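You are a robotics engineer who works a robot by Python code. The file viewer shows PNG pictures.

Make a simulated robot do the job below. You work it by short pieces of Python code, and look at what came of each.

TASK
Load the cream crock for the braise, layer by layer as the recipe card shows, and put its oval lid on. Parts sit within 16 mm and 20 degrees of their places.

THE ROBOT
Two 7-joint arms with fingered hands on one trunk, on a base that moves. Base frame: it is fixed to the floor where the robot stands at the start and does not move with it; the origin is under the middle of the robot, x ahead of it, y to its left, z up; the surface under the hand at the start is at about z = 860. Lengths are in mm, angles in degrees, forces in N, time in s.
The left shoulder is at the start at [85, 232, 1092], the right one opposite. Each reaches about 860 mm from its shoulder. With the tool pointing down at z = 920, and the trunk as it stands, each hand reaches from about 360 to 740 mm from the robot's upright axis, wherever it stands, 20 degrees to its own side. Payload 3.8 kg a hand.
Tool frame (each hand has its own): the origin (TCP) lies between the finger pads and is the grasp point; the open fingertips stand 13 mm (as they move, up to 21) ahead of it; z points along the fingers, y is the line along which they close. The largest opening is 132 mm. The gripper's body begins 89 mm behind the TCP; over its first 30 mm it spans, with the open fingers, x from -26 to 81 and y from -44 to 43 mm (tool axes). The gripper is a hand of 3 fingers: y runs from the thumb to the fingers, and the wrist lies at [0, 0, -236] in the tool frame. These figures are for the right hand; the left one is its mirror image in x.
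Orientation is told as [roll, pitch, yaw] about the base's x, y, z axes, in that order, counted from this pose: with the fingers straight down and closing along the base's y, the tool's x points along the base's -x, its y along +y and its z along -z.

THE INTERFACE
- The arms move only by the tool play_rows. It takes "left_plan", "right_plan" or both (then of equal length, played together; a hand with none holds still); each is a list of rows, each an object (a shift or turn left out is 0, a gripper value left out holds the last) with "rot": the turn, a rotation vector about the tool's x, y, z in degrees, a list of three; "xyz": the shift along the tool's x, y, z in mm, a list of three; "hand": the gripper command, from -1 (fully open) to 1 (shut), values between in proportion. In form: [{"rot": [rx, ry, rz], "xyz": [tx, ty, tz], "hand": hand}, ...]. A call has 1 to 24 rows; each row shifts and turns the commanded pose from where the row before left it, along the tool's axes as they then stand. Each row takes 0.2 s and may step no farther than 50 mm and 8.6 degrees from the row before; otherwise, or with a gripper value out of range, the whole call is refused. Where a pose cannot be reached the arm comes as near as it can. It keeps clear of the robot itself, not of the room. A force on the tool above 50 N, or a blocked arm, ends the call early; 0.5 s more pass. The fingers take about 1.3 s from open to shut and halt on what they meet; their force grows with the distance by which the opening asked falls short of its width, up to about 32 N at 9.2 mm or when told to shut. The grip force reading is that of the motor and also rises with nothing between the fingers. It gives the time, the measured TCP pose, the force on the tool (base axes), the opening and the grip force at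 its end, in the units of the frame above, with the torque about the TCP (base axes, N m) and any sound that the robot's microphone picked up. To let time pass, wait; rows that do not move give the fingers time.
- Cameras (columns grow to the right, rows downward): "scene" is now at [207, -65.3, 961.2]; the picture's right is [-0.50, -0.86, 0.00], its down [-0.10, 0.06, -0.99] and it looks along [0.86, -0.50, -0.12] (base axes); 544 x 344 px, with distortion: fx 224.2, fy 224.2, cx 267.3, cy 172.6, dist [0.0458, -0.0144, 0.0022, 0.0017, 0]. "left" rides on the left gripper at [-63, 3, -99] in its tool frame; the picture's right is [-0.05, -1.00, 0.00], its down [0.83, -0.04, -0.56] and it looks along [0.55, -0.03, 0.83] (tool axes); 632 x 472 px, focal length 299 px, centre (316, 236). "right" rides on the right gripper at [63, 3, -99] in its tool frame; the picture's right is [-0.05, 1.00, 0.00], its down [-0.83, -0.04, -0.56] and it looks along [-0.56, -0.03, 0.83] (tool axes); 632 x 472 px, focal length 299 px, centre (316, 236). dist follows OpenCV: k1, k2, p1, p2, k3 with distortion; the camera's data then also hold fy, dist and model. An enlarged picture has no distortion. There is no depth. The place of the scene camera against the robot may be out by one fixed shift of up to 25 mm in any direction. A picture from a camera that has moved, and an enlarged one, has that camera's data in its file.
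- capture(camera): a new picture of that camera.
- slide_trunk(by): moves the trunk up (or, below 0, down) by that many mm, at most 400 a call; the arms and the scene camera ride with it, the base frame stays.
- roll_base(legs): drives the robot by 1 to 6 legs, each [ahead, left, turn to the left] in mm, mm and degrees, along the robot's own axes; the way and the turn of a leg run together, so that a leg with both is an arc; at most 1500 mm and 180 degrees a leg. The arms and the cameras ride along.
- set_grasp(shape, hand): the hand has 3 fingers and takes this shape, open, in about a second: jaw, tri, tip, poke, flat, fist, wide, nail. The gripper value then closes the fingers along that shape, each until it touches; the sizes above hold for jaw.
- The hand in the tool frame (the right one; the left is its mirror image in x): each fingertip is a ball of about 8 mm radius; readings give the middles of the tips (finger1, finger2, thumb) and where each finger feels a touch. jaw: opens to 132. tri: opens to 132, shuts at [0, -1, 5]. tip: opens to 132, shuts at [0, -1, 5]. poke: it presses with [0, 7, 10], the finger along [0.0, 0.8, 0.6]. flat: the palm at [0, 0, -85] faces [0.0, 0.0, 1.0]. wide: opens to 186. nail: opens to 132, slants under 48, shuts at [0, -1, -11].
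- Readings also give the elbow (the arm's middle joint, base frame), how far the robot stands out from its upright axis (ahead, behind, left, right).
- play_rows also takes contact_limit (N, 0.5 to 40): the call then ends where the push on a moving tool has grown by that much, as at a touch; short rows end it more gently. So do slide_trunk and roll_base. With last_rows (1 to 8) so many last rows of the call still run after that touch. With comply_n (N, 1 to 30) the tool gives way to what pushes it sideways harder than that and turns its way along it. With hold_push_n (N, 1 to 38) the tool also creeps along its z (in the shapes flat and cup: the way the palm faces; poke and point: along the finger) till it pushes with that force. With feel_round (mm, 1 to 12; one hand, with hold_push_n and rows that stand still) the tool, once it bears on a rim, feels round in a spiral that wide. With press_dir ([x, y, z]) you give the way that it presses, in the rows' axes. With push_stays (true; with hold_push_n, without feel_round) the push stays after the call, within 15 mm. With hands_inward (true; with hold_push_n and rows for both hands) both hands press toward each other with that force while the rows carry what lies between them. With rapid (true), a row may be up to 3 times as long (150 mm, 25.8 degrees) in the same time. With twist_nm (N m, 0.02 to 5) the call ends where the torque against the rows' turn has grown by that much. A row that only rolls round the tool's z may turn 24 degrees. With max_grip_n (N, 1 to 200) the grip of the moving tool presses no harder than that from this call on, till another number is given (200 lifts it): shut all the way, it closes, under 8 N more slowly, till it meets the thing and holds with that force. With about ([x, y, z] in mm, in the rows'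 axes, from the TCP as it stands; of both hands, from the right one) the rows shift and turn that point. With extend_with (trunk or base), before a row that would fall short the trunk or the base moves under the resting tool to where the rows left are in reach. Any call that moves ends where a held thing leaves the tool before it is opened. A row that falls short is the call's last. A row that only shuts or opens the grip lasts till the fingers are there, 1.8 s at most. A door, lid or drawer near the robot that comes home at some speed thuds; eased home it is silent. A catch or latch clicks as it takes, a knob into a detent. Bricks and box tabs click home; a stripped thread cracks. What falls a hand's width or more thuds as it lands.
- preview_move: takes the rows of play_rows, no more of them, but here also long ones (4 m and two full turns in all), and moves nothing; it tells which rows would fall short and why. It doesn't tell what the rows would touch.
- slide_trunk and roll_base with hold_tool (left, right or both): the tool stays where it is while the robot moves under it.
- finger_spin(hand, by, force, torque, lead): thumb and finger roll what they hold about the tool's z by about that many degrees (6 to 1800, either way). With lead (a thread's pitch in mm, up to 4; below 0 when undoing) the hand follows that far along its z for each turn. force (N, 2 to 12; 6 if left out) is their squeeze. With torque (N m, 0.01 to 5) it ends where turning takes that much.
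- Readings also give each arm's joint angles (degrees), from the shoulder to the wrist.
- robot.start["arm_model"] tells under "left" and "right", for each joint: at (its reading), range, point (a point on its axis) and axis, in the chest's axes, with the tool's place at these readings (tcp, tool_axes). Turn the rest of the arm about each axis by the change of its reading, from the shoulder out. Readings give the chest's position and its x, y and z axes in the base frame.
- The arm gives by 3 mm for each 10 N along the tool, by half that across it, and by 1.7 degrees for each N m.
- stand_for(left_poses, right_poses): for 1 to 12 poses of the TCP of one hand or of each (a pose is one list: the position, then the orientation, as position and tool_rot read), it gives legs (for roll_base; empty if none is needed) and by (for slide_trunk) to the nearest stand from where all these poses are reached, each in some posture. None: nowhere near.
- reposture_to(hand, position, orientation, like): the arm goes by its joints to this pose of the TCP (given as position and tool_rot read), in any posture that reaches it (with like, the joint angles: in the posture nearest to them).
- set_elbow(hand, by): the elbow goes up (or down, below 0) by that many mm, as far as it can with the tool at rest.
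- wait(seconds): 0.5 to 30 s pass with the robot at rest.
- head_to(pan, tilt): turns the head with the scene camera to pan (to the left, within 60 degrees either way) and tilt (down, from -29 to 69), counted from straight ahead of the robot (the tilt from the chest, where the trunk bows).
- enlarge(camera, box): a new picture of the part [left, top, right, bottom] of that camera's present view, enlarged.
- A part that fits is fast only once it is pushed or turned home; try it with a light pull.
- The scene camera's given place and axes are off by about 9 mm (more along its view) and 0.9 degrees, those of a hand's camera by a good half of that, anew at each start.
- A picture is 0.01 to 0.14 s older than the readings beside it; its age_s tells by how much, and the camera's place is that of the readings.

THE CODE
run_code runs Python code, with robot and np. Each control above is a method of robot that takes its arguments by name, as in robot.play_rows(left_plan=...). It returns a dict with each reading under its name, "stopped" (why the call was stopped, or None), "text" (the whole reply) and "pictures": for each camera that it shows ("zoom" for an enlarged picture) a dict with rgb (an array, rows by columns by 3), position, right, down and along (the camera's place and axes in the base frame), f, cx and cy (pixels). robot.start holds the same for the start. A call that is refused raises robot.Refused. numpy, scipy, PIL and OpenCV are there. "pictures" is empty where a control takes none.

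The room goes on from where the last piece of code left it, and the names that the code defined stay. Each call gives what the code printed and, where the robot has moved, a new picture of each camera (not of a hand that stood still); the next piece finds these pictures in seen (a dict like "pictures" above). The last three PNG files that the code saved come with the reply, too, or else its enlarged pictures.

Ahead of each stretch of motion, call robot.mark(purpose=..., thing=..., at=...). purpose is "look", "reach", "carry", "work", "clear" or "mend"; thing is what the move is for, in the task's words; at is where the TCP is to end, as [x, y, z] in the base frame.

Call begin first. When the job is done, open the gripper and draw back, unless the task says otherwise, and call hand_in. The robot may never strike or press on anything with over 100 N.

Request:
begin()

```text
The code runs in /workdir/runs/start0.
t: 0.0
left_position: [304.2, -15.3, 1187.0]
left_tool_rot: [0.1, -0.1, 0.1]
left_ft_force: [0.9, -0.1, 0.2]
left_torque: [-0.05, 0.0, 0.01]
left_gripper_width: 132.0
left_grip_force: 0.0
left_shape: jaw
left_fingertips: [[-12.4, 74.1, 4.8], [11.7, 74.2, 5.0], [-0.3, -74.3, 3.9]]
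left_joint angles: [147.6, 38.6, -51.9, 93.6, -51.0, 115.2, 14.7]
left_elbow: [348.8, 242.2, 1283.6]
right_position: [357.4, -492.9, 1223.2]
right_tool_rot: [0.0, 0.0, 0.0]
right_ft_force: [-0.2, 0.0, 0.0]
right_torque: [-0.01, -0.01, -0.02]
right_gripper_width: 132.1
right_grip_force: 0.1
right_shape: jaw
right_fingertips: [[12.1, 74.2, 5.4], [-12.0, 74.1, 5.0], [0.5, -75.8, 4.5]]
right_joint angles: [36.7, 145.3, -5.5, 67.7, -40.5, 112.7, 81.5]
right_elbow: [98.3, -433.2, 1319.7]
trunk travel left (down, up): [-375.0, 107.0]
robot x, y, heading: [-0.1, 0.6, -0.2]
stands out: [421.0, 280.0, 309.0, 578.0]
chest position: [40.9, -0.4, 1074.7]
chest axes: [[0.8929, 0.0, -0.4503], [0.0, 1.0, 0.0], [0.4503, 0.0, 0.8929]]
head pan, tilt: [-30.2, 6.7]
at 0 s; pictures: scene, right, left
```

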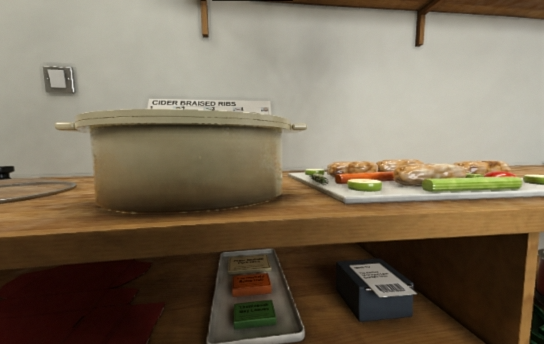

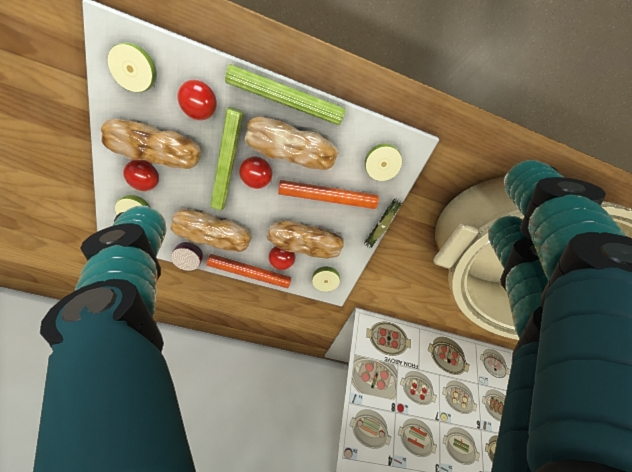

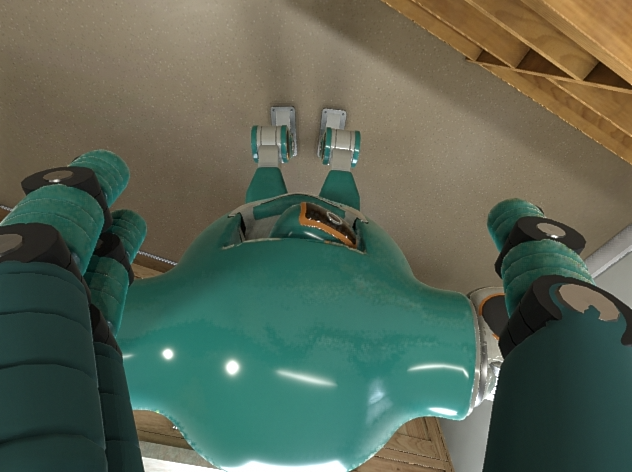

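```python
import json, os
from PIL import Image
print(robot.start.keys())
for k,v in robot.start['pictures'].items():
    print(k,{a:(b if a!='rgb' else b.shape) for a,b in v.items()})
print(robot.start['arm_model'])
r=robot.enlarge(camera='right',box=[330,295,530,472])
print(r['text'])
Image.fromarray(r['pictures']['zoom']['rgb']).rotate(180).save('a.png')
r=robot.enlarge(camera='right',box=[70,0,450,320])
Image.fromarray(r['pictures']['zoom']['rgb']).save('b.png')
r=robot.enlarge(camera='scene',box=[0,60,320,260])
Image.fromarray(r['pictures']['zoom']['rgb']).save('c.png')
```

```text
dict_keys(['stopped', 'text', 't', 'left_position', 'left_tool_rot', 'left_ft_force', 'left_torque', 'left_gripper_width', 'left_grip_force', 'left_shape', 'left_fingertips', 'left_joint angles', 'left_elbow', 'right_position', 'right_tool_rot', 'right_ft_force', 'right_torque', 'right_gripper_width', 'right_grip_force', 'right_shape', 'right_fingertips', 'right_joint angles', 'right_elbow', 'trunk travel left (down, up)', 'robot x, y, heading', 'stands out', 'chest position', 'chest axes', 'head pan, tilt', 'pictures', 'arm_model'])
scene {'position': array([207. , -65.3, 961.2]), 'right': array([-0.503 , -0.8643,  0.    ]), 'down': array([-0.1006,  0.0586, -0.9932]), 'along': array([ 0.8584, -0.4996, -0.1164]), 'f': 224.2, 'cx': 267.3, 'cy': 172.6, 'fy': 224.2, 'dist': array([ 0.0458, -0.0144,  0.0022,  0.0017,  0.    ]), 'model': 'radial', 'age_s': 0.043, 'rgb': (344, 544, 3)}
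right {'position': array([ 294. , -488.5, 1320. ]), 'right': array([ 0.0515,  0.9986, -0.0014]), 'down': array([ 0.8297, -0.0419,  0.5567]), 'along': array([ 0.5559, -0.0298, -0.8307]), 'f': 298.9, 'cx': 316.0, 'cy': 236.0, 'age_s': 0.034, 'rgb': (472, 632, 3)}
left {'position': array([ 366.7,  -12.2, 1286.9]), 'right': array([ 5.210e-02, -9.987e-01, -8.000e-04]), 'down': array([-0.8306, -0.0438,  0.5553]), 'along': array([-0.5545, -0.0283, -0.8317]), 'f': 298.9, 'cx': 316.0, 'cy': 236.0, 'age_s': 0.03, 'rgb': (472, 632, 3)}
{'left': {'at': [147.56, 38.57, -51.94, 93.6, -51.01, 115.16, 14.72], 'range': [[-66.0, 170.0], [-23.0, 147.0], [-147.0, 147.0], [2.0, 144.0], [-164.0, 164.0], [-115.0, 115.0], [-172.0, 172.0]], 'point': [[20.0, 173.9, 0.0], [30.9, 231.8, 35.9], [79.3, 243.0, 119.0], [181.1, 243.5, 322.5], [157.4, 161.9, 374.8], [77.1, -15.2, 430.6], [101.9, -15.2, 381.5]], 'axis': [[0.0, -0.9553, -0.2955], [-0.844, -0.1585, 0.5124], [-0.4995, -0.1161, -0.8585], [0.7851, -0.4796, -0.3919], [0.3969, 0.8754, -0.2761], [0.8636, -0.2542, 0.4355], [-0.4502, 0.0001, 0.8929]], 'slides': [False, False, False, False, False, False, False], 'tcp': [183.5, -15.2, 219.6], 'tool_axes': [[-0.8929, 0.0, -0.4502], [0.0001, 1.0, -0.0001], [0.4502, -0.0001, -0.8929]]}, 'right': {'at': [36.68, 145.32, -5.47, 67.69, -40.52, 112.72, 81.51], 'range': [[-66.0, 170.0], [-23.0, 147.0], [-147.0, 147.0], [2.0, 144.0], [-164.0, 164.0], [-115.0, 115.0], [-172.0, 172.0]], 'point': [[20.0, -173.9, 0.0], [32.2, -241.7, 3.9], [-3.5, -300.3, 72.1], [-61.8, -433.8, 246.9], [-20.4, -464.4, 332.3], [109.1, -491.9, 485.4], [133.9, -491.9, 436.3]], 'axis': [[0.0, -0.9553, 0.2955], [-0.802, -0.1765, -0.5706], [-0.3688, -0.6051, 0.7056], [-0.3912, 0.7896, 0.4727], [0.6401, -0.1357, 0.7563], [0.1323, 0.989, 0.0655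], [0.4509, -0.0012, -0.8926]], 'slides': [False, False, False, False, False, False, False], 'tcp': [215.7, -492.2, 274.4], 'tool_axes': [[-0.8926, 0.0, -0.4509], [0.0006, 1.0, -0.0011], [0.4509, -0.0012, -0.8926]]}}
2.67 times; it has an f, cx and cy of its own
at 0 s; pictures: a.png, b.png, c.png
```

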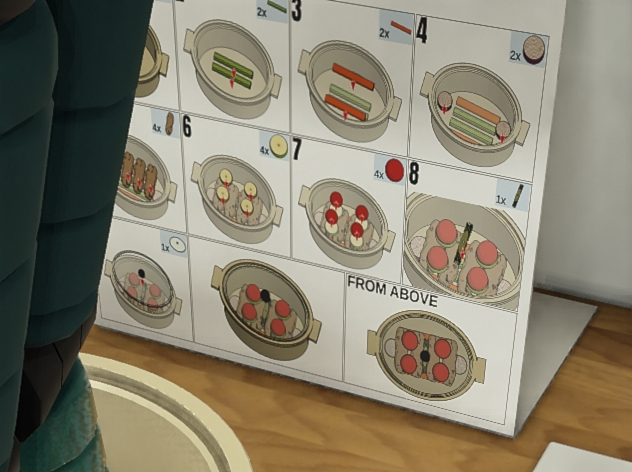

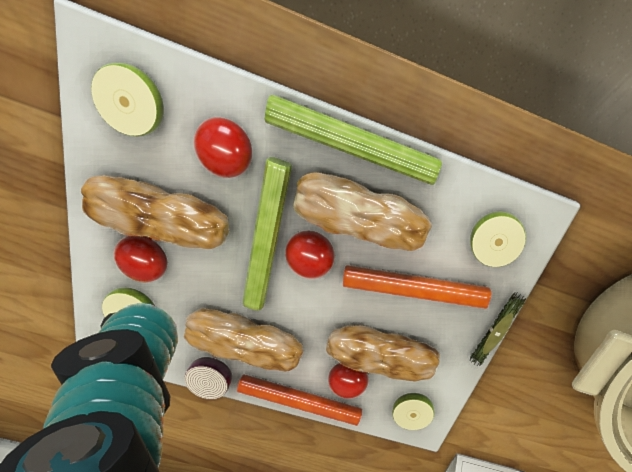

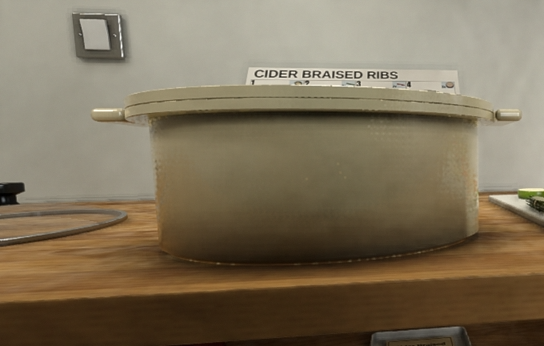

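```python
def zoom(cam,box,name,rot=0):
    r=robot.enlarge(camera=cam,box=box)
    p=r['pictures']['zoom']
    im=Image.fromarray(p['rgb'])
    if rot: im=im.rotate(rot,expand=True)
    im.save(name)
    return p
z1=zoom('right',[335,400,445,472],'a.png',180)
z2=zoom('right',[420,390,520,472],'b.png',180)
z3=zoom('right',[340,310,440,410],'c.png',180)
print({a:(b if a!='rgb' else b.shape) for a,b in z1.items()})
```

```text
{'position': array([ 294. , -488.5, 1320. ]), 'right': array([ 0.0515,  0.9986, -0.0014]), 'down': array([ 0.8297, -0.0419,  0.5567]), 'along': array([ 0.5559, -0.0298, -0.8307]), 'f': 1717.2, 'cx': -109.2, 'cy': -883.9, 'age_s': 0.034, 'rgb': (472, 632, 3)}
at 0 s; pictures: a.png, b.png, c.png
```

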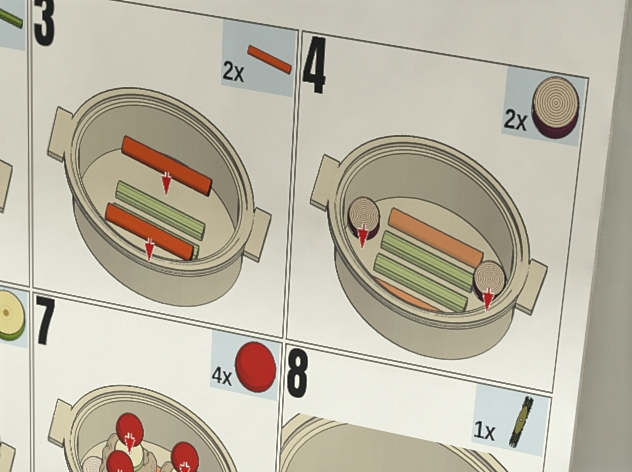

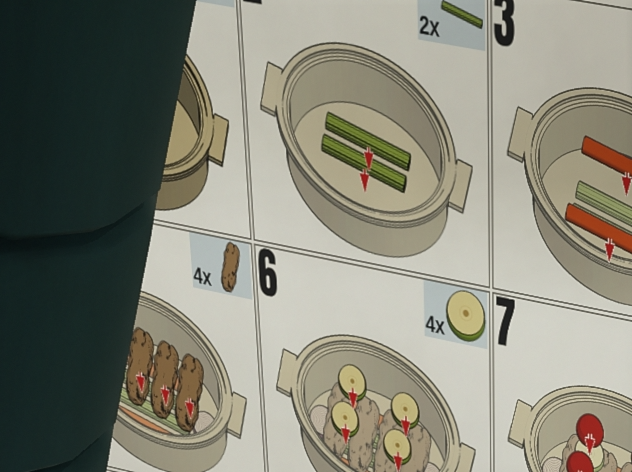

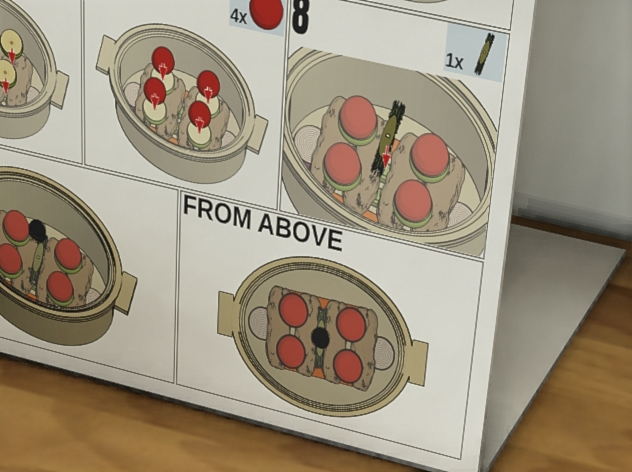

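```python
import cv2
from scipy.spatial.transform import Rotation as Rot
def ray(p,u,v):
    u=np.asarray(u,float);v=np.asarray(v,float)
    fy=p.get('fy',p['f'])
    x=(u-p['cx'])/p['f'];y=(v-p['cy'])/fy
    if p.get('dist') is not None:
        pts=cv2.undistortPoints(np.array([[[u,v]]],float),np.array([[p['f'],0,p['cx']],[0,fy,p['cy']],[0,0,1]]),np.array(p['dist']))
        x,y=pts[0,0]
    d=x*np.array(p['right'])+y*np.array(p['down'])+np.array(p['along'])
    return d/np.linalg.norm(d)
def onz(p,u,v,z):
    d=ray(p,u,v);o=np.array(p['position'])
    return o+d*(z-o[2])/d[2]
def proj(p,P):
    P=np.asarray(P,float)-np.array(p['position'])
    zc=P@np.array(p['along']);x=P@np.array(p['right'])/zc;y=P@np.array(p['down'])/zc
    if p.get('dist') is not None:
        k1,k2,p1,p2,k3=p['dist'];r2=x*x+y*y;k=1+k1*r2+k2*r2*r2+k3*r2**3
        x,y=x*k+2*p1*x*y+p2*(r2+2*x*x),y*k+p1*(r2+2*y*y)+2*p2*x*y
    return np.stack([x*p['f']+p['cx'],y*p.get('fy',p['f'])+p['cy']],-1)
def tri(obs):
    A=np.zeros((3,3));b=np.zeros(3)
    for p,u,v in obs:
        d=ray(p,u,v);M=np.eye(3)-np.outer(d,d);A+=M;b+=M@np.array(p['position'])
    X=np.linalg.solve(A,b)
    return X,[float(np.linalg.norm(np.cross(X-np.array(p['position']),ray(p,u,v)))) for p,u,v in obs]
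def ortho(p,z,x0,x1,y0,y1,s=1.0,grid=50):
    # top view: x up, y left
    xs=np.arange(x1,x0,-1/s);ys=np.arange(y1,y0,-1/s)
    X,Y=np.meshgrid(xs,ys,indexing='ij')
    uv=proj(p,np.stack([X,Y,np.full_like(X,z)],-1)).astype(np.float32)
    im=cv2.remap(p['rgb'],uv[...,0],uv[...,1],cv2.INTER_CUBIC)
    if grid:
        for x in range(int(np.ceil(x0/grid))*grid,int(x1),grid):
            r=int((x1-x)*s);cv2.line(im,(0,r),(im.shape[1],r),(0,120,255),1);cv2.putText(im,str(x),(0,r-2),0,0.4,(255,255,0),1)
        for y in range(int(np.ceil(y0/grid))*grid,int(y1),grid):
            c=int((y1-y)*s);cv2.line(im,(c,0),(c,im.shape[0]),(0,120,255),1);cv2.putText(im,str(y),(c+2,12),0,0.4,(255,255,0),1)
    return im
P0=robot.start['pictures']
Image.fromarray(ortho(P0['right'],868,200,950,-950,150,1.0,100)).save('a.png')
pr=P0['right'];ps=P0['scene'];pl=P0['left']
for n,uv in dict(edge1=(270,0),edge2=(630,158),t1=(83,0),t2=(438,138),t3=(343,305),cardb=(357,308)).items():
    print(n,onz(pr,*uv,860).round())
print(onz(pl,383,0,860),onz(pl,632,150,860))
zs=zoom('scene',[280,130,544,230],'b.png')
```

```text
edge1 [ 255. -543.  860.]
edge2 [479.  -4. 860.]
t1 [ 243. -769.  860.]
t2 [ 432. -311.  860.]
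t3 [ 787. -455.  860.]
cardb [ 798. -424.  860.]
[404.6704803  -85.31947079 860.        ] [ 254.65836632 -473.17894373  860.        ]
at 0 s; pictures: a.png, b.png
```

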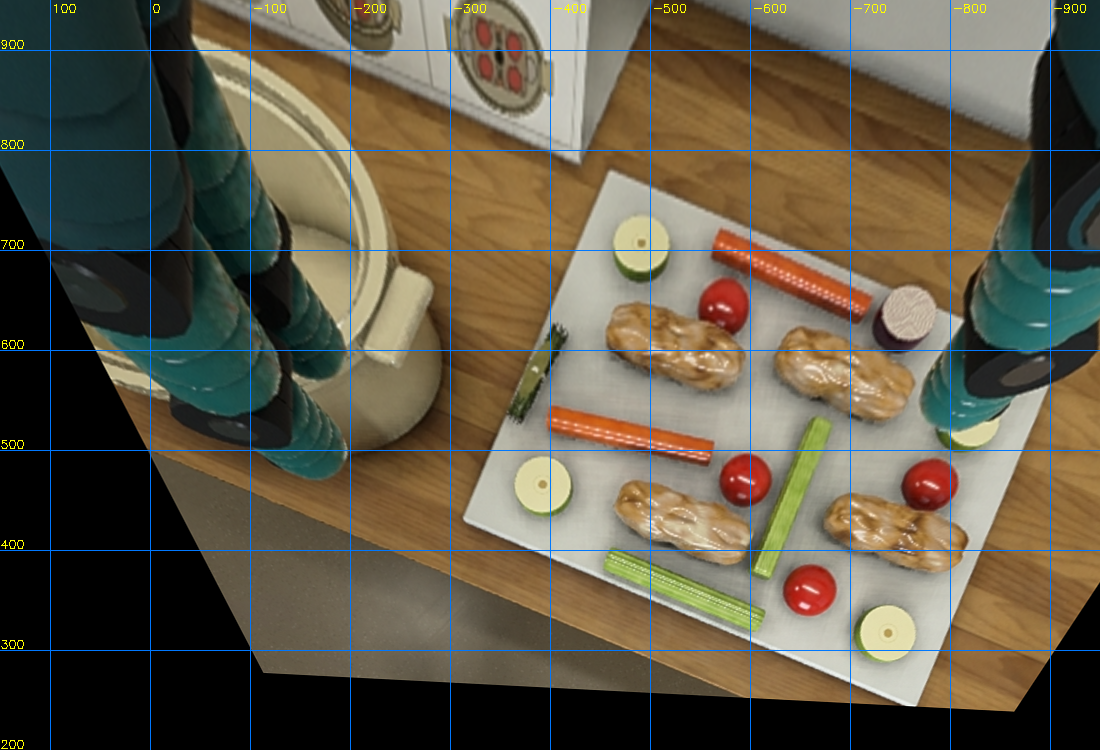

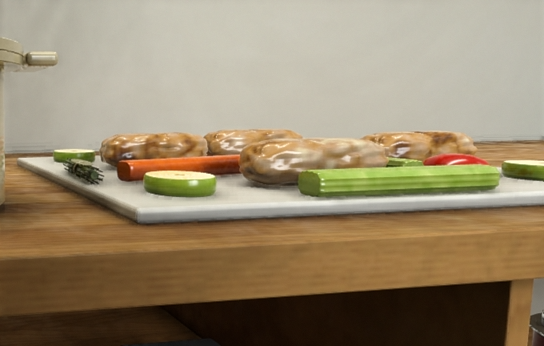

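```python
TH=np.radians(-22.6)
RC=np.array([[np.cos(TH),-np.sin(TH),0],[np.sin(TH),np.cos(TH),0],[0,0,1]])
def W(u,v,z): return RC@np.array([u,v,z],float)
def C(P): return np.asarray(P,float)@RC
def onu(p,a,b,u):
    d=C(ray(p,a,b));o=C(p['position']);return o+d*(u-o[0])/d[0]
print('feet',onz(pl,283,108,20),onz(pl,333,110,20))
print('wall base',C(onz(pr,0,288,860)),C(onz(pr,320,358,860)))
for n,uv in dict(br1=(204,37),br2=(421,46),br2t=(421,12),sh=(544,18),cardTL=(149,99),cardTR=(271,101)).items():
    print(n,onu(ps,*uv,1080).round())
for n,uv in dict(cb=(180,211),cl=(97,206),cr=(281,194),lidr=(76,186),lidf=(0,202),tr=(346,203),edge=(0,240),edge2=(544,208)).items():
    print(n,C(onz(ps,*uv,860)).round())
print('tray corner',tri([(pr,438,138),(ps,346,197)]))
X,e=tri([(pr,383,161),(ps,365,181)]);print('apple',C(X),e)
X,e=tri([(pr,326,279),(ps,316,170)]);print('apple',C(X),e)
X,e=tri([(pr,457,246),(ps,298,127)]);print('handle',C(X),e)
def pose(u,v,z,yaw): return list(W(u,v,z))+[0,0,yaw-22.6]
for poses in ([pose(870,-560,880,0),pose(840,-180,880,0),pose(570,-560,880,0),pose(650,235,890,90),pose(650,120,890,90),pose(650,120,1060,0),pose(870,-330,880,90)],
              [pose(870,-560,880,0),pose(840,-180,880,0),pose(570,-560,880,0),pose(870,-330,880,90)],
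              [pose(650,235,890,90),pose(650,120,890,90),pose(650,120,1060,0),pose(540,-350,880,90),pose(670,-420,880,0)]):
    print(robot.stand_for(right_poses=poses)['text'])
```

```text
feet [124.36559645 107.11768556  20.        ] [127.30447273 -91.40883623  20.        ]
wall base [1097.40751806 -815.81482593  860.        ] [1098.95485709  -99.37137057  860.        ]
br1 [1080.  127. 1339.]
br2 [1080. -701. 1350.]
br2t [1080. -689. 1471.]
sh [ 1080. -1240.  1485.]
cardTL [1080.  321. 1125.]
cardTR [1080. -110. 1131.]
cb [577. 110. 860.]
cl [631. 257. 860.]
cr [679. -72. 860.]
lidr [853. 428. 860.]
lidf [690. 449. 860.]
tr [ 590. -173.  860.]
edge [494. 276. 860.]
edge2 [ 527. -480.  860.]
tray corner (array([ 423.87196962, -321.84500051,  888.96220058]), [0.27719164523424467, 0.27719164523402345])
apple [ 569.10494507 -195.8361822   902.0181694 ] [1.5784900991399176, 1.5784900991399293]
apple [ 810.52736328 -194.23194286  897.0651211 ] [1.6215400434885399, 1.6215400434884122]
handle [613.7885154  -87.09463298 997.11046077] [2.580115408069583, 2.580115408069295]
legs: [[150.0, -150.0, 0.0], [0.0, 0.0, 15.0]]
by: 0.0
legs: [[75.0, -300.0, 0.0], [0.0, 0.0, 15.0]]
by: 0.0
legs: [[150.0, 0.0, 0.0]]
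by: 0.0
at 0 s; pictures: scene
```

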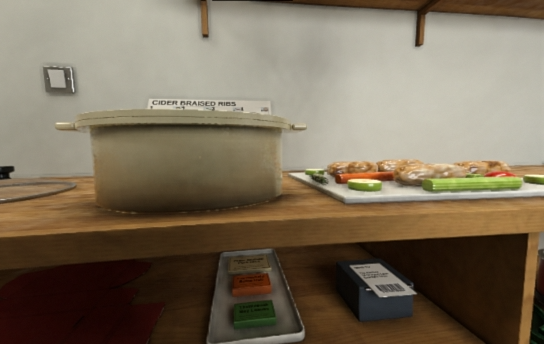

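```python
from scipy.optimize import least_squares
AM=robot.start['arm_model']
R0=np.diag([-1.,1,-1])
def Rof(rpy): return Rot.from_euler('xyz',rpy,degrees=True).as_matrix()@R0
def rpyof(R): return Rot.from_matrix(R@R0).as_euler('xyz',degrees=True)
def fk(h,q,full=False):
    m=AM[h];R=np.eye(3);t=np.zeros(3);pts=[]
    for i in range(7):
        a=np.array(m['axis'][i]);a=a/np.linalg.norm(a);p=np.array(m['point'][i])
        pts.append(R@p+t)
        Ri=Rot.from_rotvec(a*np.radians(q[i]-m['at'][i])).as_matrix()
        t=R@(p-Ri@p)+t;R=R@Ri
    Tm=np.array(m['tool_axes'])
    return (R@np.array(m['tcp'])+t,R@Tm.T,pts) if full else (R@np.array(m['tcp'])+t,R@Tm.T)
st=robot.start
CA=np.array(st['chest axes']).T;CP=np.array(st['chest position'])
for h in ('left','right'):
    p,R=fk(h,st[h+'_joint angles']);print(CA@p+CP,(CA@R).round(2), np.array(AM[h]['tool_axes']).round(2))
```

```text
[ 303.52143439  -15.36978352 1188.57861839] [[-1.  0.  0.]
 [ 0.  1. -0.]
 [-0. -0. -1.]] [[-0.89  0.   -0.45]
 [ 0.    1.   -0.  ]
 [ 0.45 -0.   -0.89]]
[ 357.09174158 -492.65111143 1222.43751738] [[-1. -0.  0.]
 [-0.  1. -0.]
 [-0. -0. -1.]] [[-0.89  0.   -0.45]
 [ 0.    1.   -0.  ]
 [ 0.45 -0.   -0.89]]
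at 0 s; pictures: none, as the robot has not moved
```

```python
def Rz(a): return Rot.from_euler('z',a,degrees=True).as_matrix()
def chest_for(ub,vb,head):
    b=W(ub,vb,0);R=Rz(head)
    return b+R@np.array([41,0,1074.7]),R@CA
def ik(h,P,R,chest,q0,wreg=0.02):
    cp,ca=chest;Pc=ca.T@(np.array(P)-cp);Rc=ca.T@R
    rg=np.array(AM[h]['range']);q0=np.clip(q0,rg[:,0]+1,rg[:,1]-1)
    mid=rg.mean(1);half=(rg[:,1]-rg[:,0])/2
    def f(q):
        p,r=fk(h,q)
        return np.r_[p-Pc,Rot.from_matrix(r@Rc.T).as_rotvec()*300,wreg*(q-q0),1.0*((q-mid)/half)**4]
    s=least_squares(f,q0,bounds=(rg[:,0],rg[:,1]),max_nfev=60)
    e=f(s.x);return s.x,np.linalg.norm(e[:3]),np.degrees(np.linalg.norm(e[3:6])/300)
def RT(yaw,tilt=0,tdir=0):
    # yaw in counter frame; tilt: fingertips lean toward counter direction tdir
    ax=RC@np.array([np.sin(np.radians(tdir)),-np.cos(np.radians(tdir)),0])
    return Rot.from_rotvec(ax*np.radians(tilt)).as_matrix()@Rof([0,0,yaw-22.6])
tg=[('onionfar',860,-560,880,0),('onionfar',860,-560,880,90),('carrotB',865,-330,880,90),('carrotB',865,-330,880,-90),('appleFL',840,-180,880,0),('appleNR',575,-560,880,0),('celA',540,-350,880,90),('celA',540,-350,880,-90),('celB',665,-420,880,0),
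    ('cr',650,110,890,90),('cr',650,110,890,-90),('cr',650,110,1080,90),('cr',650,110,890,0),('crL',650,225,890,90),('crL',650,225,1080,90),('crR',650,-5,890,0),('crR',650,-5,890,-90)]
for stand in [(200,-60,-22.6),(195,-60,-10),(190,-60,0)]:
    ch=chest_for(*stand);print(stand)
    for n,u,v,z,yaw in tg:
        q,e,er=ik('right',W(u,v,z),RT(yaw),ch,np.array(st['right_joint angles']))
        el=C(ch[0]+ch[1]@fk('right',q,True)[2][3])
        print('  ',n,z,yaw,q.round(),round(e),round(er,1),el.round())
```

```text
(200, -60, -22.6)
   onionfar 880 0 [-66. 147.  84.  38. -70.  80.  84.] 39 5.8 [ 505. -491. 1127.]
   onionfar 880 90 [-66. 147.  84.  38. -70.  80.  -6.] 39 5.8 [ 505. -491. 1127.]
   carrotB 880 90 [-62. 147.  90.  72. -77.  75.  29.] 59 8.7 [ 505. -487. 1142.]
   carrotB 880 -90 [-45. 147.  51.  64. -37.  61. 172.] 83 20.3 [ 495. -481. 1185.]
   appleFL 880 0 [-59. 147.  90.  90. -78.  68. 138.] 99 14.0 [ 504. -484. 1153.]
   appleNR 880 0 [ 38. 131. -37. 111. -56.  59.  95.] 0 0.0 [ 311. -558. 1257.]
   celA 880 90 [ 10. 127.  16. 136. -68.  62.  54.] 0 0.0 [ 361. -553. 1244.]
   celA 880 -90 [ 19. 147. -22. 129. -25.  36. 172.] 45 15.6 [ 349. -488. 1316.]
   celB 880 0 [ -9. 140.  18. 104. -52.  57. 114.] 0 0.0 [ 418. -505. 1262.]
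   cr 890 90 [-50. 147.  90. 123. -77.  53.  82.] 210 25.8 [ 498. -476. 1186.]
   cr 890 -90 [-50. 147.  90. 123. 103. -53.  82.] 210 25.8 [ 498. -476. 1186.]
   cr 1080 90 [-28. 147.  90. 114. -55.  63.  77.] 195 27.0 [ 464. -461. 1258.]
   cr 890 0 [-50. 147.  90. 123. -77.  53. 172.] 210 25.8 [ 498. -476. 1187.]
   crL 890 90 [-49. 147.  90. 125. -77.  46.  85.] 297 32.9 [ 497. -475. 1190.]
   crL 1080 90 [-28. 147.  90. 117. -56.  53.  80.] 277 34.8 [ 464. -461. 1258.]
   crR 890 0 [-51. 147.  90. 120. -76.  62. 168.] 130 17.5 [ 499. -477. 1183.]
   crR 890 -90 [-18. 147.  31. 127.  -1.  13. 172.] 142 41.6 [ 453. -471. 1261.]
(195, -60, -10)
   onionfar 880 0 [-66. 147.  39.  15. -26.  85.  67.] 5 0.8 [ 581. -429. 1110.]
   onionfar 880 90 [-66. 147.  39.  15. -26.  85. -23.] 5 0.8 [ 581. -429. 1110.]
   carrotB 880 90 [-51. 147.  62.  57. -57.  77.  20.] 0 0.0 [ 580. -407. 1168.]
   carrotB 880 -90 [-36. 147.  24.  61. -22.  64. 172.] 42 12.2 [ 563. -412. 1207.]
   appleFL 880 0 [-62. 147.  90.  78. -77.  79. 138.] 28 4.2 [ 585. -409. 1146.]
   appleNR 880 0 [ 52. 145. -70. 115. -47.  50.  82.] 0 0.0 [ 341. -506. 1294.]
   celA 880 90 [ -0.  84.  42. 144. -81. 103.  64.] 0 0.0 [ 388. -596. 1042.]
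   celA 880 -90 [ 31. 147. -47. 134. -28.  34. 172.] 52 14.1 [ 395. -467. 1316.]
   celB 880 0 [ 34. 131. -28. 116. -59.  59. 118.] 0 0.0 [ 420. -519. 1256.]
   cr 890 90 [-52. 147.  90. 117. -77.  61.  88.] 145 19.3 [ 579. -402. 1179.]
   cr 890 -90 [-52. 147.  90. 117. 103. -61.  88.] 145 19.3 [ 579. -402. 1179.]
   cr 1080 90 [-30. 147.  90. 107. -56.  73.  83.] 137 20.1 [ 545. -394. 1251.]
   cr 890 0 [-51. 147.  88. 115. -73.  60. 172.] 145 19.5 [ 578. -401. 1182.]
   crL 890 90 [-52. 147.  90. 119. -78.  52.  90.] 228 27.6 [ 579. -402. 1181.]
   crL 1080 90 [-31. 147.  90. 110. -58.  62.  86.] 214 29.2 [ 547. -394. 1248.]
   crR 890 0 [-51. 147.  88. 113. -74.  70. 172.] 69 9.9 [ 579. -402. 1180.]
   crR 890 -90 [-11. 147.  18. 131.   8.   7. 172.] 104 37.1 [ 517. -412. 1274.]
(190, -60, 0)
   onionfar 880 0 [ 59.  96. -31.  46. -86.  93.  82.] 0 0.0 [ 569. -492. 1097.]
   onionfar 880 90 [ 59.  96. -31.  46. -86.  93.  -8.] 0 0.0 [ 569. -492. 1096.]
   carrotB 880 90 [-28. 138.  23.  71. -42.  66.  17.] 0 0.0 [ 590. -393. 1216.]
   carrotB 880 -90 [-24. 147.  -2.  68. -11.  60. 172.] 21 6.2 [ 594. -355. 1236.]
   appleFL 880 0 [-32. 147.  39.  78. -48.  66. 129.] 0 0.0 [ 608. -337. 1222.]
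   appleNR 880 0 [ 63. 147. -90. 110. -47.  52.  76.] 22 2.7 [ 375. -492. 1282.]
   celA 880 90 [ 78. 147. -71. 144. -65.  61.  38.] 23 3.4 [ 354. -510. 1261.]
   celA 880 -90 [ 36. 147. -65. 135. -31.  30. 172.] 70 12.4 [ 442. -441. 1313.]
   celB 880 0 [ 48. 143. -57. 121. -51.  50. 107.] 0 0.0 [ 429. -468. 1294.]
   cr 890 90 [-53. 147.  90. 112. -76.  68.  93.] 93 13.0 [ 629. -331. 1175.]
   cr 890 -90 [-53. 147.  90. 112. 104. -68.  93.] 93 13.0 [ 629. -331. 1175.]
   cr 1080 90 [-31. 147.  90. 101. -57.  83.  88.] 91 13.7 [ 595. -327. 1247.]
   cr 890 0 [-50. 147.  85. 108. -69.  66. 172.] 95 14.1 [ 626. -329. 1184.]
   crL 890 90 [-53. 147.  90. 113. -78.  58.  94.] 172 22.3 [ 629. -331. 1175.]
   crL 1080 90 [-33. 147.  90. 104. -59.  70.  90.] 164 23.6 [ 599. -327. 1242.]
   crR 890 0 [-42. 147.  75. 109. -66.  70. 172.] 26 4.9 [ 618. -328. 1205.]
   crR 890 -90 [ -5. 147.   7. 136.  14.   2. 172.] 86 32.7 [ 555. -359. 1285.]
at 0 s; pictures: none, as the robot has not moved
```

```python
import time
_AX={h:np.array([np.array(a)/np.linalg.norm(a) for a in AM[h]['axis']]) for h in AM}
_PT={h:np.array(AM[h]['point']) for h in AM}
_K={h:[np.array([[0,-a[2],a[1]],[a[2],0,-a[0]],[-a[1],a[0],0]]) for a in _AX[h]] for h in AM}
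def _orth(M):
    U,_,V=np.linalg.svd(M);return U@V
_TM={h:_orth(np.array(AM[h]['tool_axes']).T) for h in AM}
def fkj(h,q):
    R=np.eye(3);t=np.zeros(3);pts=[];axs=[];d=np.radians(np.asarray(q)-AM[h]['at'])
    for i in range(7):
        p=_PT[h][i];K=_K[h][i]
        pts.append(R@p+t);axs.append(R@_AX[h][i])
        Ri=np.eye(3)+np.sin(d[i])*K+(1-np.cos(d[i]))*K@K
        t=R@(p-Ri@p)+t;R=R@Ri
    P=R@np.array(AM[h]['tcp'])+t;pts=np.array(pts);axs=np.array(axs)
    J=np.r_[np.cross(axs,P-pts).T,axs.T*300]*np.pi/180
    return P,R@_TM[h],pts,J
def ik2(h,P,R,chest,q0,it=60,center=0.0):
    cp,ca=chest;Pc=ca.T@(np.array(P)-cp);Rc=_orth(ca.T@R)
    rg=np.array(AM[h]['range']);q=np.clip(np.array(q0,float),rg[:,0],rg[:,1]);mid=rg.mean(1);half=(rg[:,1]-rg[:,0])/2
    for k in range(it):
        p,r,pts,J=fkj(h,q)
        e=np.r_[Pc-p,cv2.Rodrigues(Rc@r.T)[0].ravel()*300]
        if np.linalg.norm(e)<0.3 and (center==0 or k>15): break
        Jp=J.T@np.linalg.inv(J@J.T+0.3*np.eye(6));dq=Jp@e
        if center: dq+=(np.eye(7)-Jp@J)@(-center*((q-mid)/half)**5)
        lock=((q<=rg[:,0])&(dq<0))|((q>=rg[:,1])&(dq>0))
        if lock.any():
            J=J*(~lock);dq=J.T@np.linalg.solve(J@J.T+0.3*np.eye(6),e)
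        m=np.abs(dq).max()
        if m>20: dq*=20/m
        q=np.clip(q+dq,rg[:,0],rg[:,1])
    return q,np.linalg.norm(e),C(cp+ca@pts[3])
rng=np.random.default_rng(0)
def allik(h,P,R,ch,n=25):
    rg=np.array(AM[h]['range']);out=[]
    for k in range(n):
        q,e,el=ik2(h,P,R,ch,rng.uniform(rg[:,0],rg[:,1]))
        if e<1.5 and q[5]>0: out.append((q,el))
    return out
t0=time.time()
ch=chest_for(195,-60,-5)
for n,u,v,z,yaw in [tg[i] for i in (0,2,4,5,6,9,11,12,13)]:
    o=allik('right',W(u,v,z),RT(yaw),ch,30)
    print(n,z,yaw,len(o))
    for q,el in sorted(o,key=lambda a:a[0][0])[::max(1,len(o)//4)]: print('    ',q.round(),el.round())
print(time.time()-t0)
```

```text
onionfar 880 0 10
     [-66. 135.  54.  25. -43.  83.  71.] [ 584. -445. 1129.]
     [-62. 137.  40.  25. -32.  82.  69.] [ 586. -440. 1133.]
     [  66.   76.    5.   44. -129.  110.   78.] [ 585. -477. 1032.]
     [  69.   86.  -24.   45. -102.  100.   83.] [ 572. -494. 1071.]
     [118.  53. 117.  46.  74.  86.  37.] [ 660. -338. 1127.]
carrotB 880 90 9
     [-32. 147.  24.  66. -35.  66.  13.] [ 587. -378. 1218.]
     [  75.   76.  -27.   76. -101.  106.   31.] [ 604. -456. 1041.]
     [102.  15.  75.  77. 114. 114. -44.] [ 648. -157. 1004.]
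     [114.  87. -92.  77. -75.  82.  31.] [ 596. -456. 1149.]
     [134.  20. 122.  77.  70.  78. -46.] [ 640. -140. 1169.]
appleFL 880 0 12
     [-66. 147.  95.  72. -79.  86. 137.] [ 615. -377. 1133.]
     [ 90.  67. -44.  84. -97. 103. 143.] [ 642. -394. 1051.]
     [108.  -5.  76.  85. 108. 113.  57.] [ 591.  -53. 1010.]
     [148.  10. 142.  84.  57.  66.  63.] [ 581.  -75. 1223.]
appleNR 880 0 5
     [-66.  72.  79. 114. -79.  80. 101.] [ 281. -586. 1163.]
     [-21.  62.  69. 114. -96. 115. 102.] [ 303. -590.  995.]
     [ 96.  38.  95. 116.  95. 112. -25.] [ 663. -296. 1006.]
     [ 98.  39.  96. 116.  94. 109. -25.] [ 666. -292. 1020.]
     [100.  39.  96. 116.  93. 107. -25.] [ 668. -289. 1029.]
celA 880 90 0
cr 890 90 7
     [ 100.   26.  -47.   91. -105.  114.   96.] [ 652. -166. 1010.]
     [ 101.   26.  -47.   91. -105.  114.   96.] [ 652. -166. 1011.]
     [136.  38. -99.  91. -67.  73.  94.] [ 642. -179. 1202.]
     [ 151.   32. -121.   91.  -48.   58.   83.] [ 598. -149. 1267.]
     [ 154.   31. -124.   91.  -44.   56.   81.] [ 589. -143. 1275.]
     [ 156.   28. -129.   91.  -38.   54.   77.] [ 577. -133. 1284.]
     [ 165.   19. -144.   90.  -15.   47.   61.] [ 528.  -95. 1308.]
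cr 1080 90 5
     [130.  33. -56.  76. -79. 115.  94.] [ 641. -159. 1185.]
     [130.  33. -56.  76. -79. 115.  94.] [ 641. -159. 1185.]
     [135.  36. -65.  76. -72. 109.  93.] [ 635. -170. 1212.]
     [148.  39. -88.  76. -57.  96.  86.] [ 607. -182. 1270.]
     [ 167.   34. -120.   76.  -33.   81.   72.] [ 543. -169. 1336.]
cr 890 0 3
     [ 153.   31. -124.   91.  -45.   57.  172.] [ 591. -144. 1273.]
     [ 153.   31. -124.   91.  -44.   56.  171.] [ 590. -144. 1274.]
     [ 153.   31. -124.   91.  -44.   56.  171.] [ 590. -143. 1274.]
crL 890 90 5
     [120.  13. -68.  59. -93.  97.  89.] [ 614.  -70. 1094.]
     [130.  16. -87.  59. -74.  85.  88.] [ 609.  -71. 1143.]
     [ 139.   15. -105.   59.  -55.   75.   83.] [ 589.  -62. 1185.]
     [ 155.    4. -139.   58.  -14.   63.   64.] [ 523.  -24. 1234.]
     [ 157.    1. -147.   58.   -3.   63.   59.] [ 505.  -13. 1236.]
4.680761337280273
at 0 s; pictures: none, as the robot has not moved
```

```python
tg=[('onionfar',865,-560,880,90),('carrotB',865,-330,880,90),('appleFL',840,-180,880,90),('appleNR',575,-560,880,90),('celA',540,-350,880,90),('appleNL',578,-184,880,90),('ribNR',670,-527,885,90),('ribNL',600,-327,885,90),
    ('celAup',540,-350,1060,90),('cr',650,110,890,90),('cr',650,110,1080,90),('cr180',650,190,930,180),('crL',650,225,890,90),('crL',650,225,1080,90),('crR',650,-5,890,180)]
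seeds=[[140,35,-100,90,-60,70,90],[110,80,-90,90,-70,80,30],[70,110,-50,100,-70,80,30]]
def reach(h,P,R,ch,seeds=seeds):
    best=None;rg=np.array(AM[h]['range'])
    for s in seeds:
        q,e,el=ik2(h,P,R,ch,s,it=30,center=6)
        mg=min(np.min(q-rg[:,0]),np.min(rg[:,1]-q))
        if e<1.5 and (best is None or mg>best[0]): best=(mg,q,el)
    return best
res=[]
t0=time.time()
for ub in (150,175,200):
  for vb in (-120,-80,-40,0):
    for head in (-22.6,-12,0,10):
        ch=chest_for(ub,vb,head);ms=[]
        for n,u,v,z,yaw in tg:
            b=reach('right',W(u,v,z),RT(yaw),ch);ms.append(-1 if b is None else b[0])
        ms=np.array(ms);res.append((int((ms<0).sum()),-ms[ms>=0].min().round(1),ub,vb,head,[tg[i][0] for i in np.where(ms<0)[0]]))
for r in sorted(res)[:16]: print(r)
print(time.time()-t0)
```

```text
(1, np.float64(-10.5), 150, 0, -12, ['onionfar'])
(1, np.float64(-5.9), 175, 0, -12, ['onionfar'])
(1, np.float64(-2.9), 200, -40, -12, ['celA'])
(1, np.float64(-1.5), 200, 0, -12, ['onionfar'])
(1, np.float64(-1.1), 150, -40, 0, ['onionfar'])
(2, np.float64(-7.5), 150, -40, -12, ['onionfar', 'crL'])
(2, np.float64(-7.1), 175, 0, -22.6, ['onionfar', 'crL'])
(2, np.float64(-6.4), 200, 0, -22.6, ['onionfar', 'crL'])
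(2, np.float64(-5.5), 200, -80, -12, ['celA', 'crL'])
(2, np.float64(-4.7), 200, -40, -22.6, ['onionfar', 'crL'])
(2, np.float64(-2.7), 175, -40, -12, ['onionfar', 'crL'])
(2, np.float64(-0.7), 150, -120, 10, ['appleNR', 'celA'])
(2, np.float64(-0.6), 150, 0, 0, ['onionfar', 'celA'])
(2, np.float64(-0.6), 175, -80, -12, ['crL', 'crL'])
(2, np.float64(-0.6), 175, -80, 0, ['appleNR', 'celA'])
(2, np.float64(-0.0), 150, -80, 0, ['celA', 'crL'])
18.56130337715149
at 0 s; pictures: none, as the robot has not moved
```

```python
LOG=[('start',P0)]
def keep(name,r=None,cams=('right','left','scene')):
    pics={}
    for c in cams: pics[c]=robot.capture(camera=c)['pictures'][c]
    LOG.append((name,pics));return pics
def brief(r):
    global S
    S=r
    print('stopped:',r['stopped'],'t',r['t'])
    for h in ('right','left'):
        if h+'_position' in r:
            print(h,'C',C(r[h+'_position']).round(1),'rot',r[h+'_tool_rot'],'F',r[h+'_ft_force'],'w',r[h+'_gripper_width'],'gf',r[h+'_grip_force'],'q',r[h+'_joint angles'])
b=W(180,-30,0);leg=Rz(6)@b
robot.mark(purpose='reach',thing='celery',at=list(W(540,-350,880)))
r=robot.roll_base(legs=[[float(leg[0]),float(leg[1]),-12.0]])
print(r['text']);S=r
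```

```text
t: 2.1
left_position: [447.6, -174.1, 1188.9]
left_tool_rot: [0.0, 0.1, -12.0]
left_ft_force: [0.0, 0.8, -0.5]
left_torque: [0.03, 0.01, 0.0]
left_gripper_width: 132.0
left_grip_force: 0.0
left_shape: jaw
left_fingertips: [[-12.4, 74.1, 4.8], [11.7, 74.2, 5.0], [-0.3, -74.3, 3.9]]
left_joint angles: [147.6, 38.6, -51.9, 93.6, -51.0, 115.2, 14.7]
left_elbow: [543.8, 68.7, 1279.0]
right_position: [400.0, -650.4, 1222.3]
right_tool_rot: [-0.1, -0.1, -12.1]
right_ft_force: [0.4, -0.1, -0.8]
right_torque: [-0.02, -0.01, -0.02]
right_gripper_width: 132.1
right_grip_force: 0.0
right_shape: jaw
right_fingertips: [[12.1, 74.2, 5.4], [-12.0, 74.1, 5.0], [0.5, -75.8, 4.5]]
right_joint angles: [36.7, 145.3, -5.5, 67.7, -40.5, 112.7, 81.5]
right_elbow: [156.3, -539.3, 1323.4]
trunk travel left (down, up): [-375.0, 107.0]
robot x, y, heading: [155.0, -94.7, -11.9]
stands out: [421.0, 280.0, 309.0, 578.0]
chest position: [193.6, -104.6, 1074.8]
chest axes: [[0.873, -0.188, -0.45], [0.2104, 0.9776, -0.0002], [0.44, -0.0946, 0.893]]
head pan, tilt: [-30.2, 6.7]
at 2 s; pictures: scene, right, left
```

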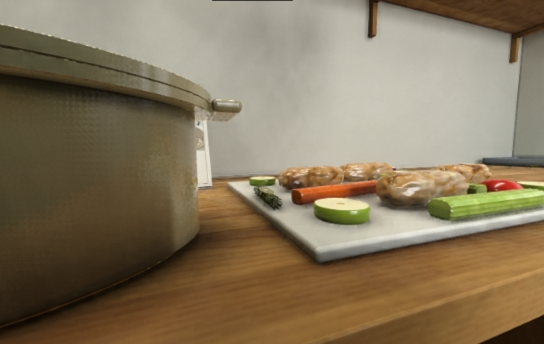

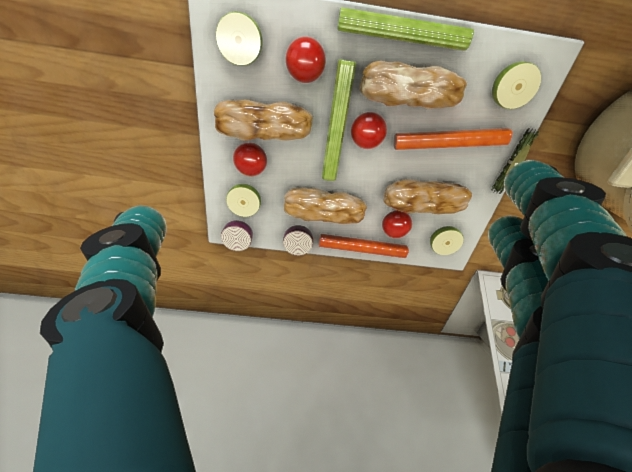

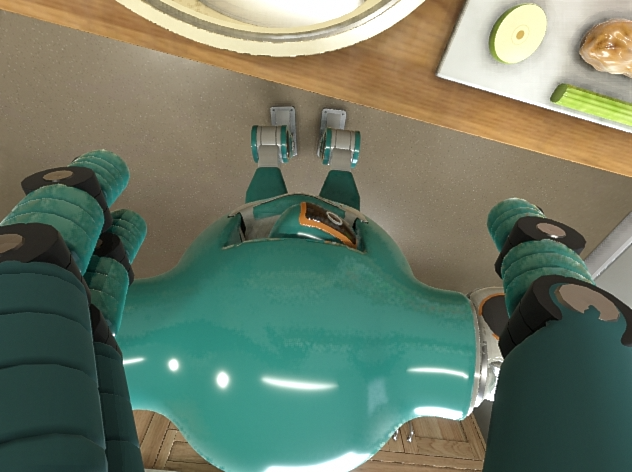

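```python
P1=dict(seen);LOG.append(('base',P1))
def zp(cam,box):
    return robot.enlarge(camera=cam,box=[int(b) for b in box])['pictures']['zoom']
Z1a=zp('right',[190,0,400,157]);Z1b=zp('right',[190,130,400,287]);Z1c=zp('right',[380,0,590,157]);Z1d=zp('right',[350,130,560,287])
Z1l=zp('left',[420,0,632,158]);Z1l2=zp('left',[130,0,430,224])
Z1s=zp('scene',[220,130,400,270]);Z1s2=zp('scene',[370,130,544,240])
def save(name,*ims,cols=2):
    ims=[i['rgb'] if isinstance(i,dict) else i for i in ims]
    h=max(i.shape[0] for i in ims);w=max(i.shape[1] for i in ims);rows=(len(ims)+cols-1)//cols
    out=np.zeros((rows*h,min(cols,len(ims))*w,3),np.uint8)
    for k,i in enumerate(ims): out[(k//cols)*h:(k//cols)*h+i.shape[0],(k%cols)*w:(k%cols)*w+i.shape[1]]=i
    Image.fromarray(out).save(name)
save('a.png',Z1a,Z1c,Z1b,Z1d)
save('b.png',Z1l,Z1l2,Z1s,Z1s2)
up=cv2.resize(P0['right']['rgb'][0:320,70:450],None,fx=3,fy=3,interpolation=cv2.INTER_CUBIC)
save('c.png',up)
```

```text
at 2 s; pictures: a.png, b.png, c.png
```

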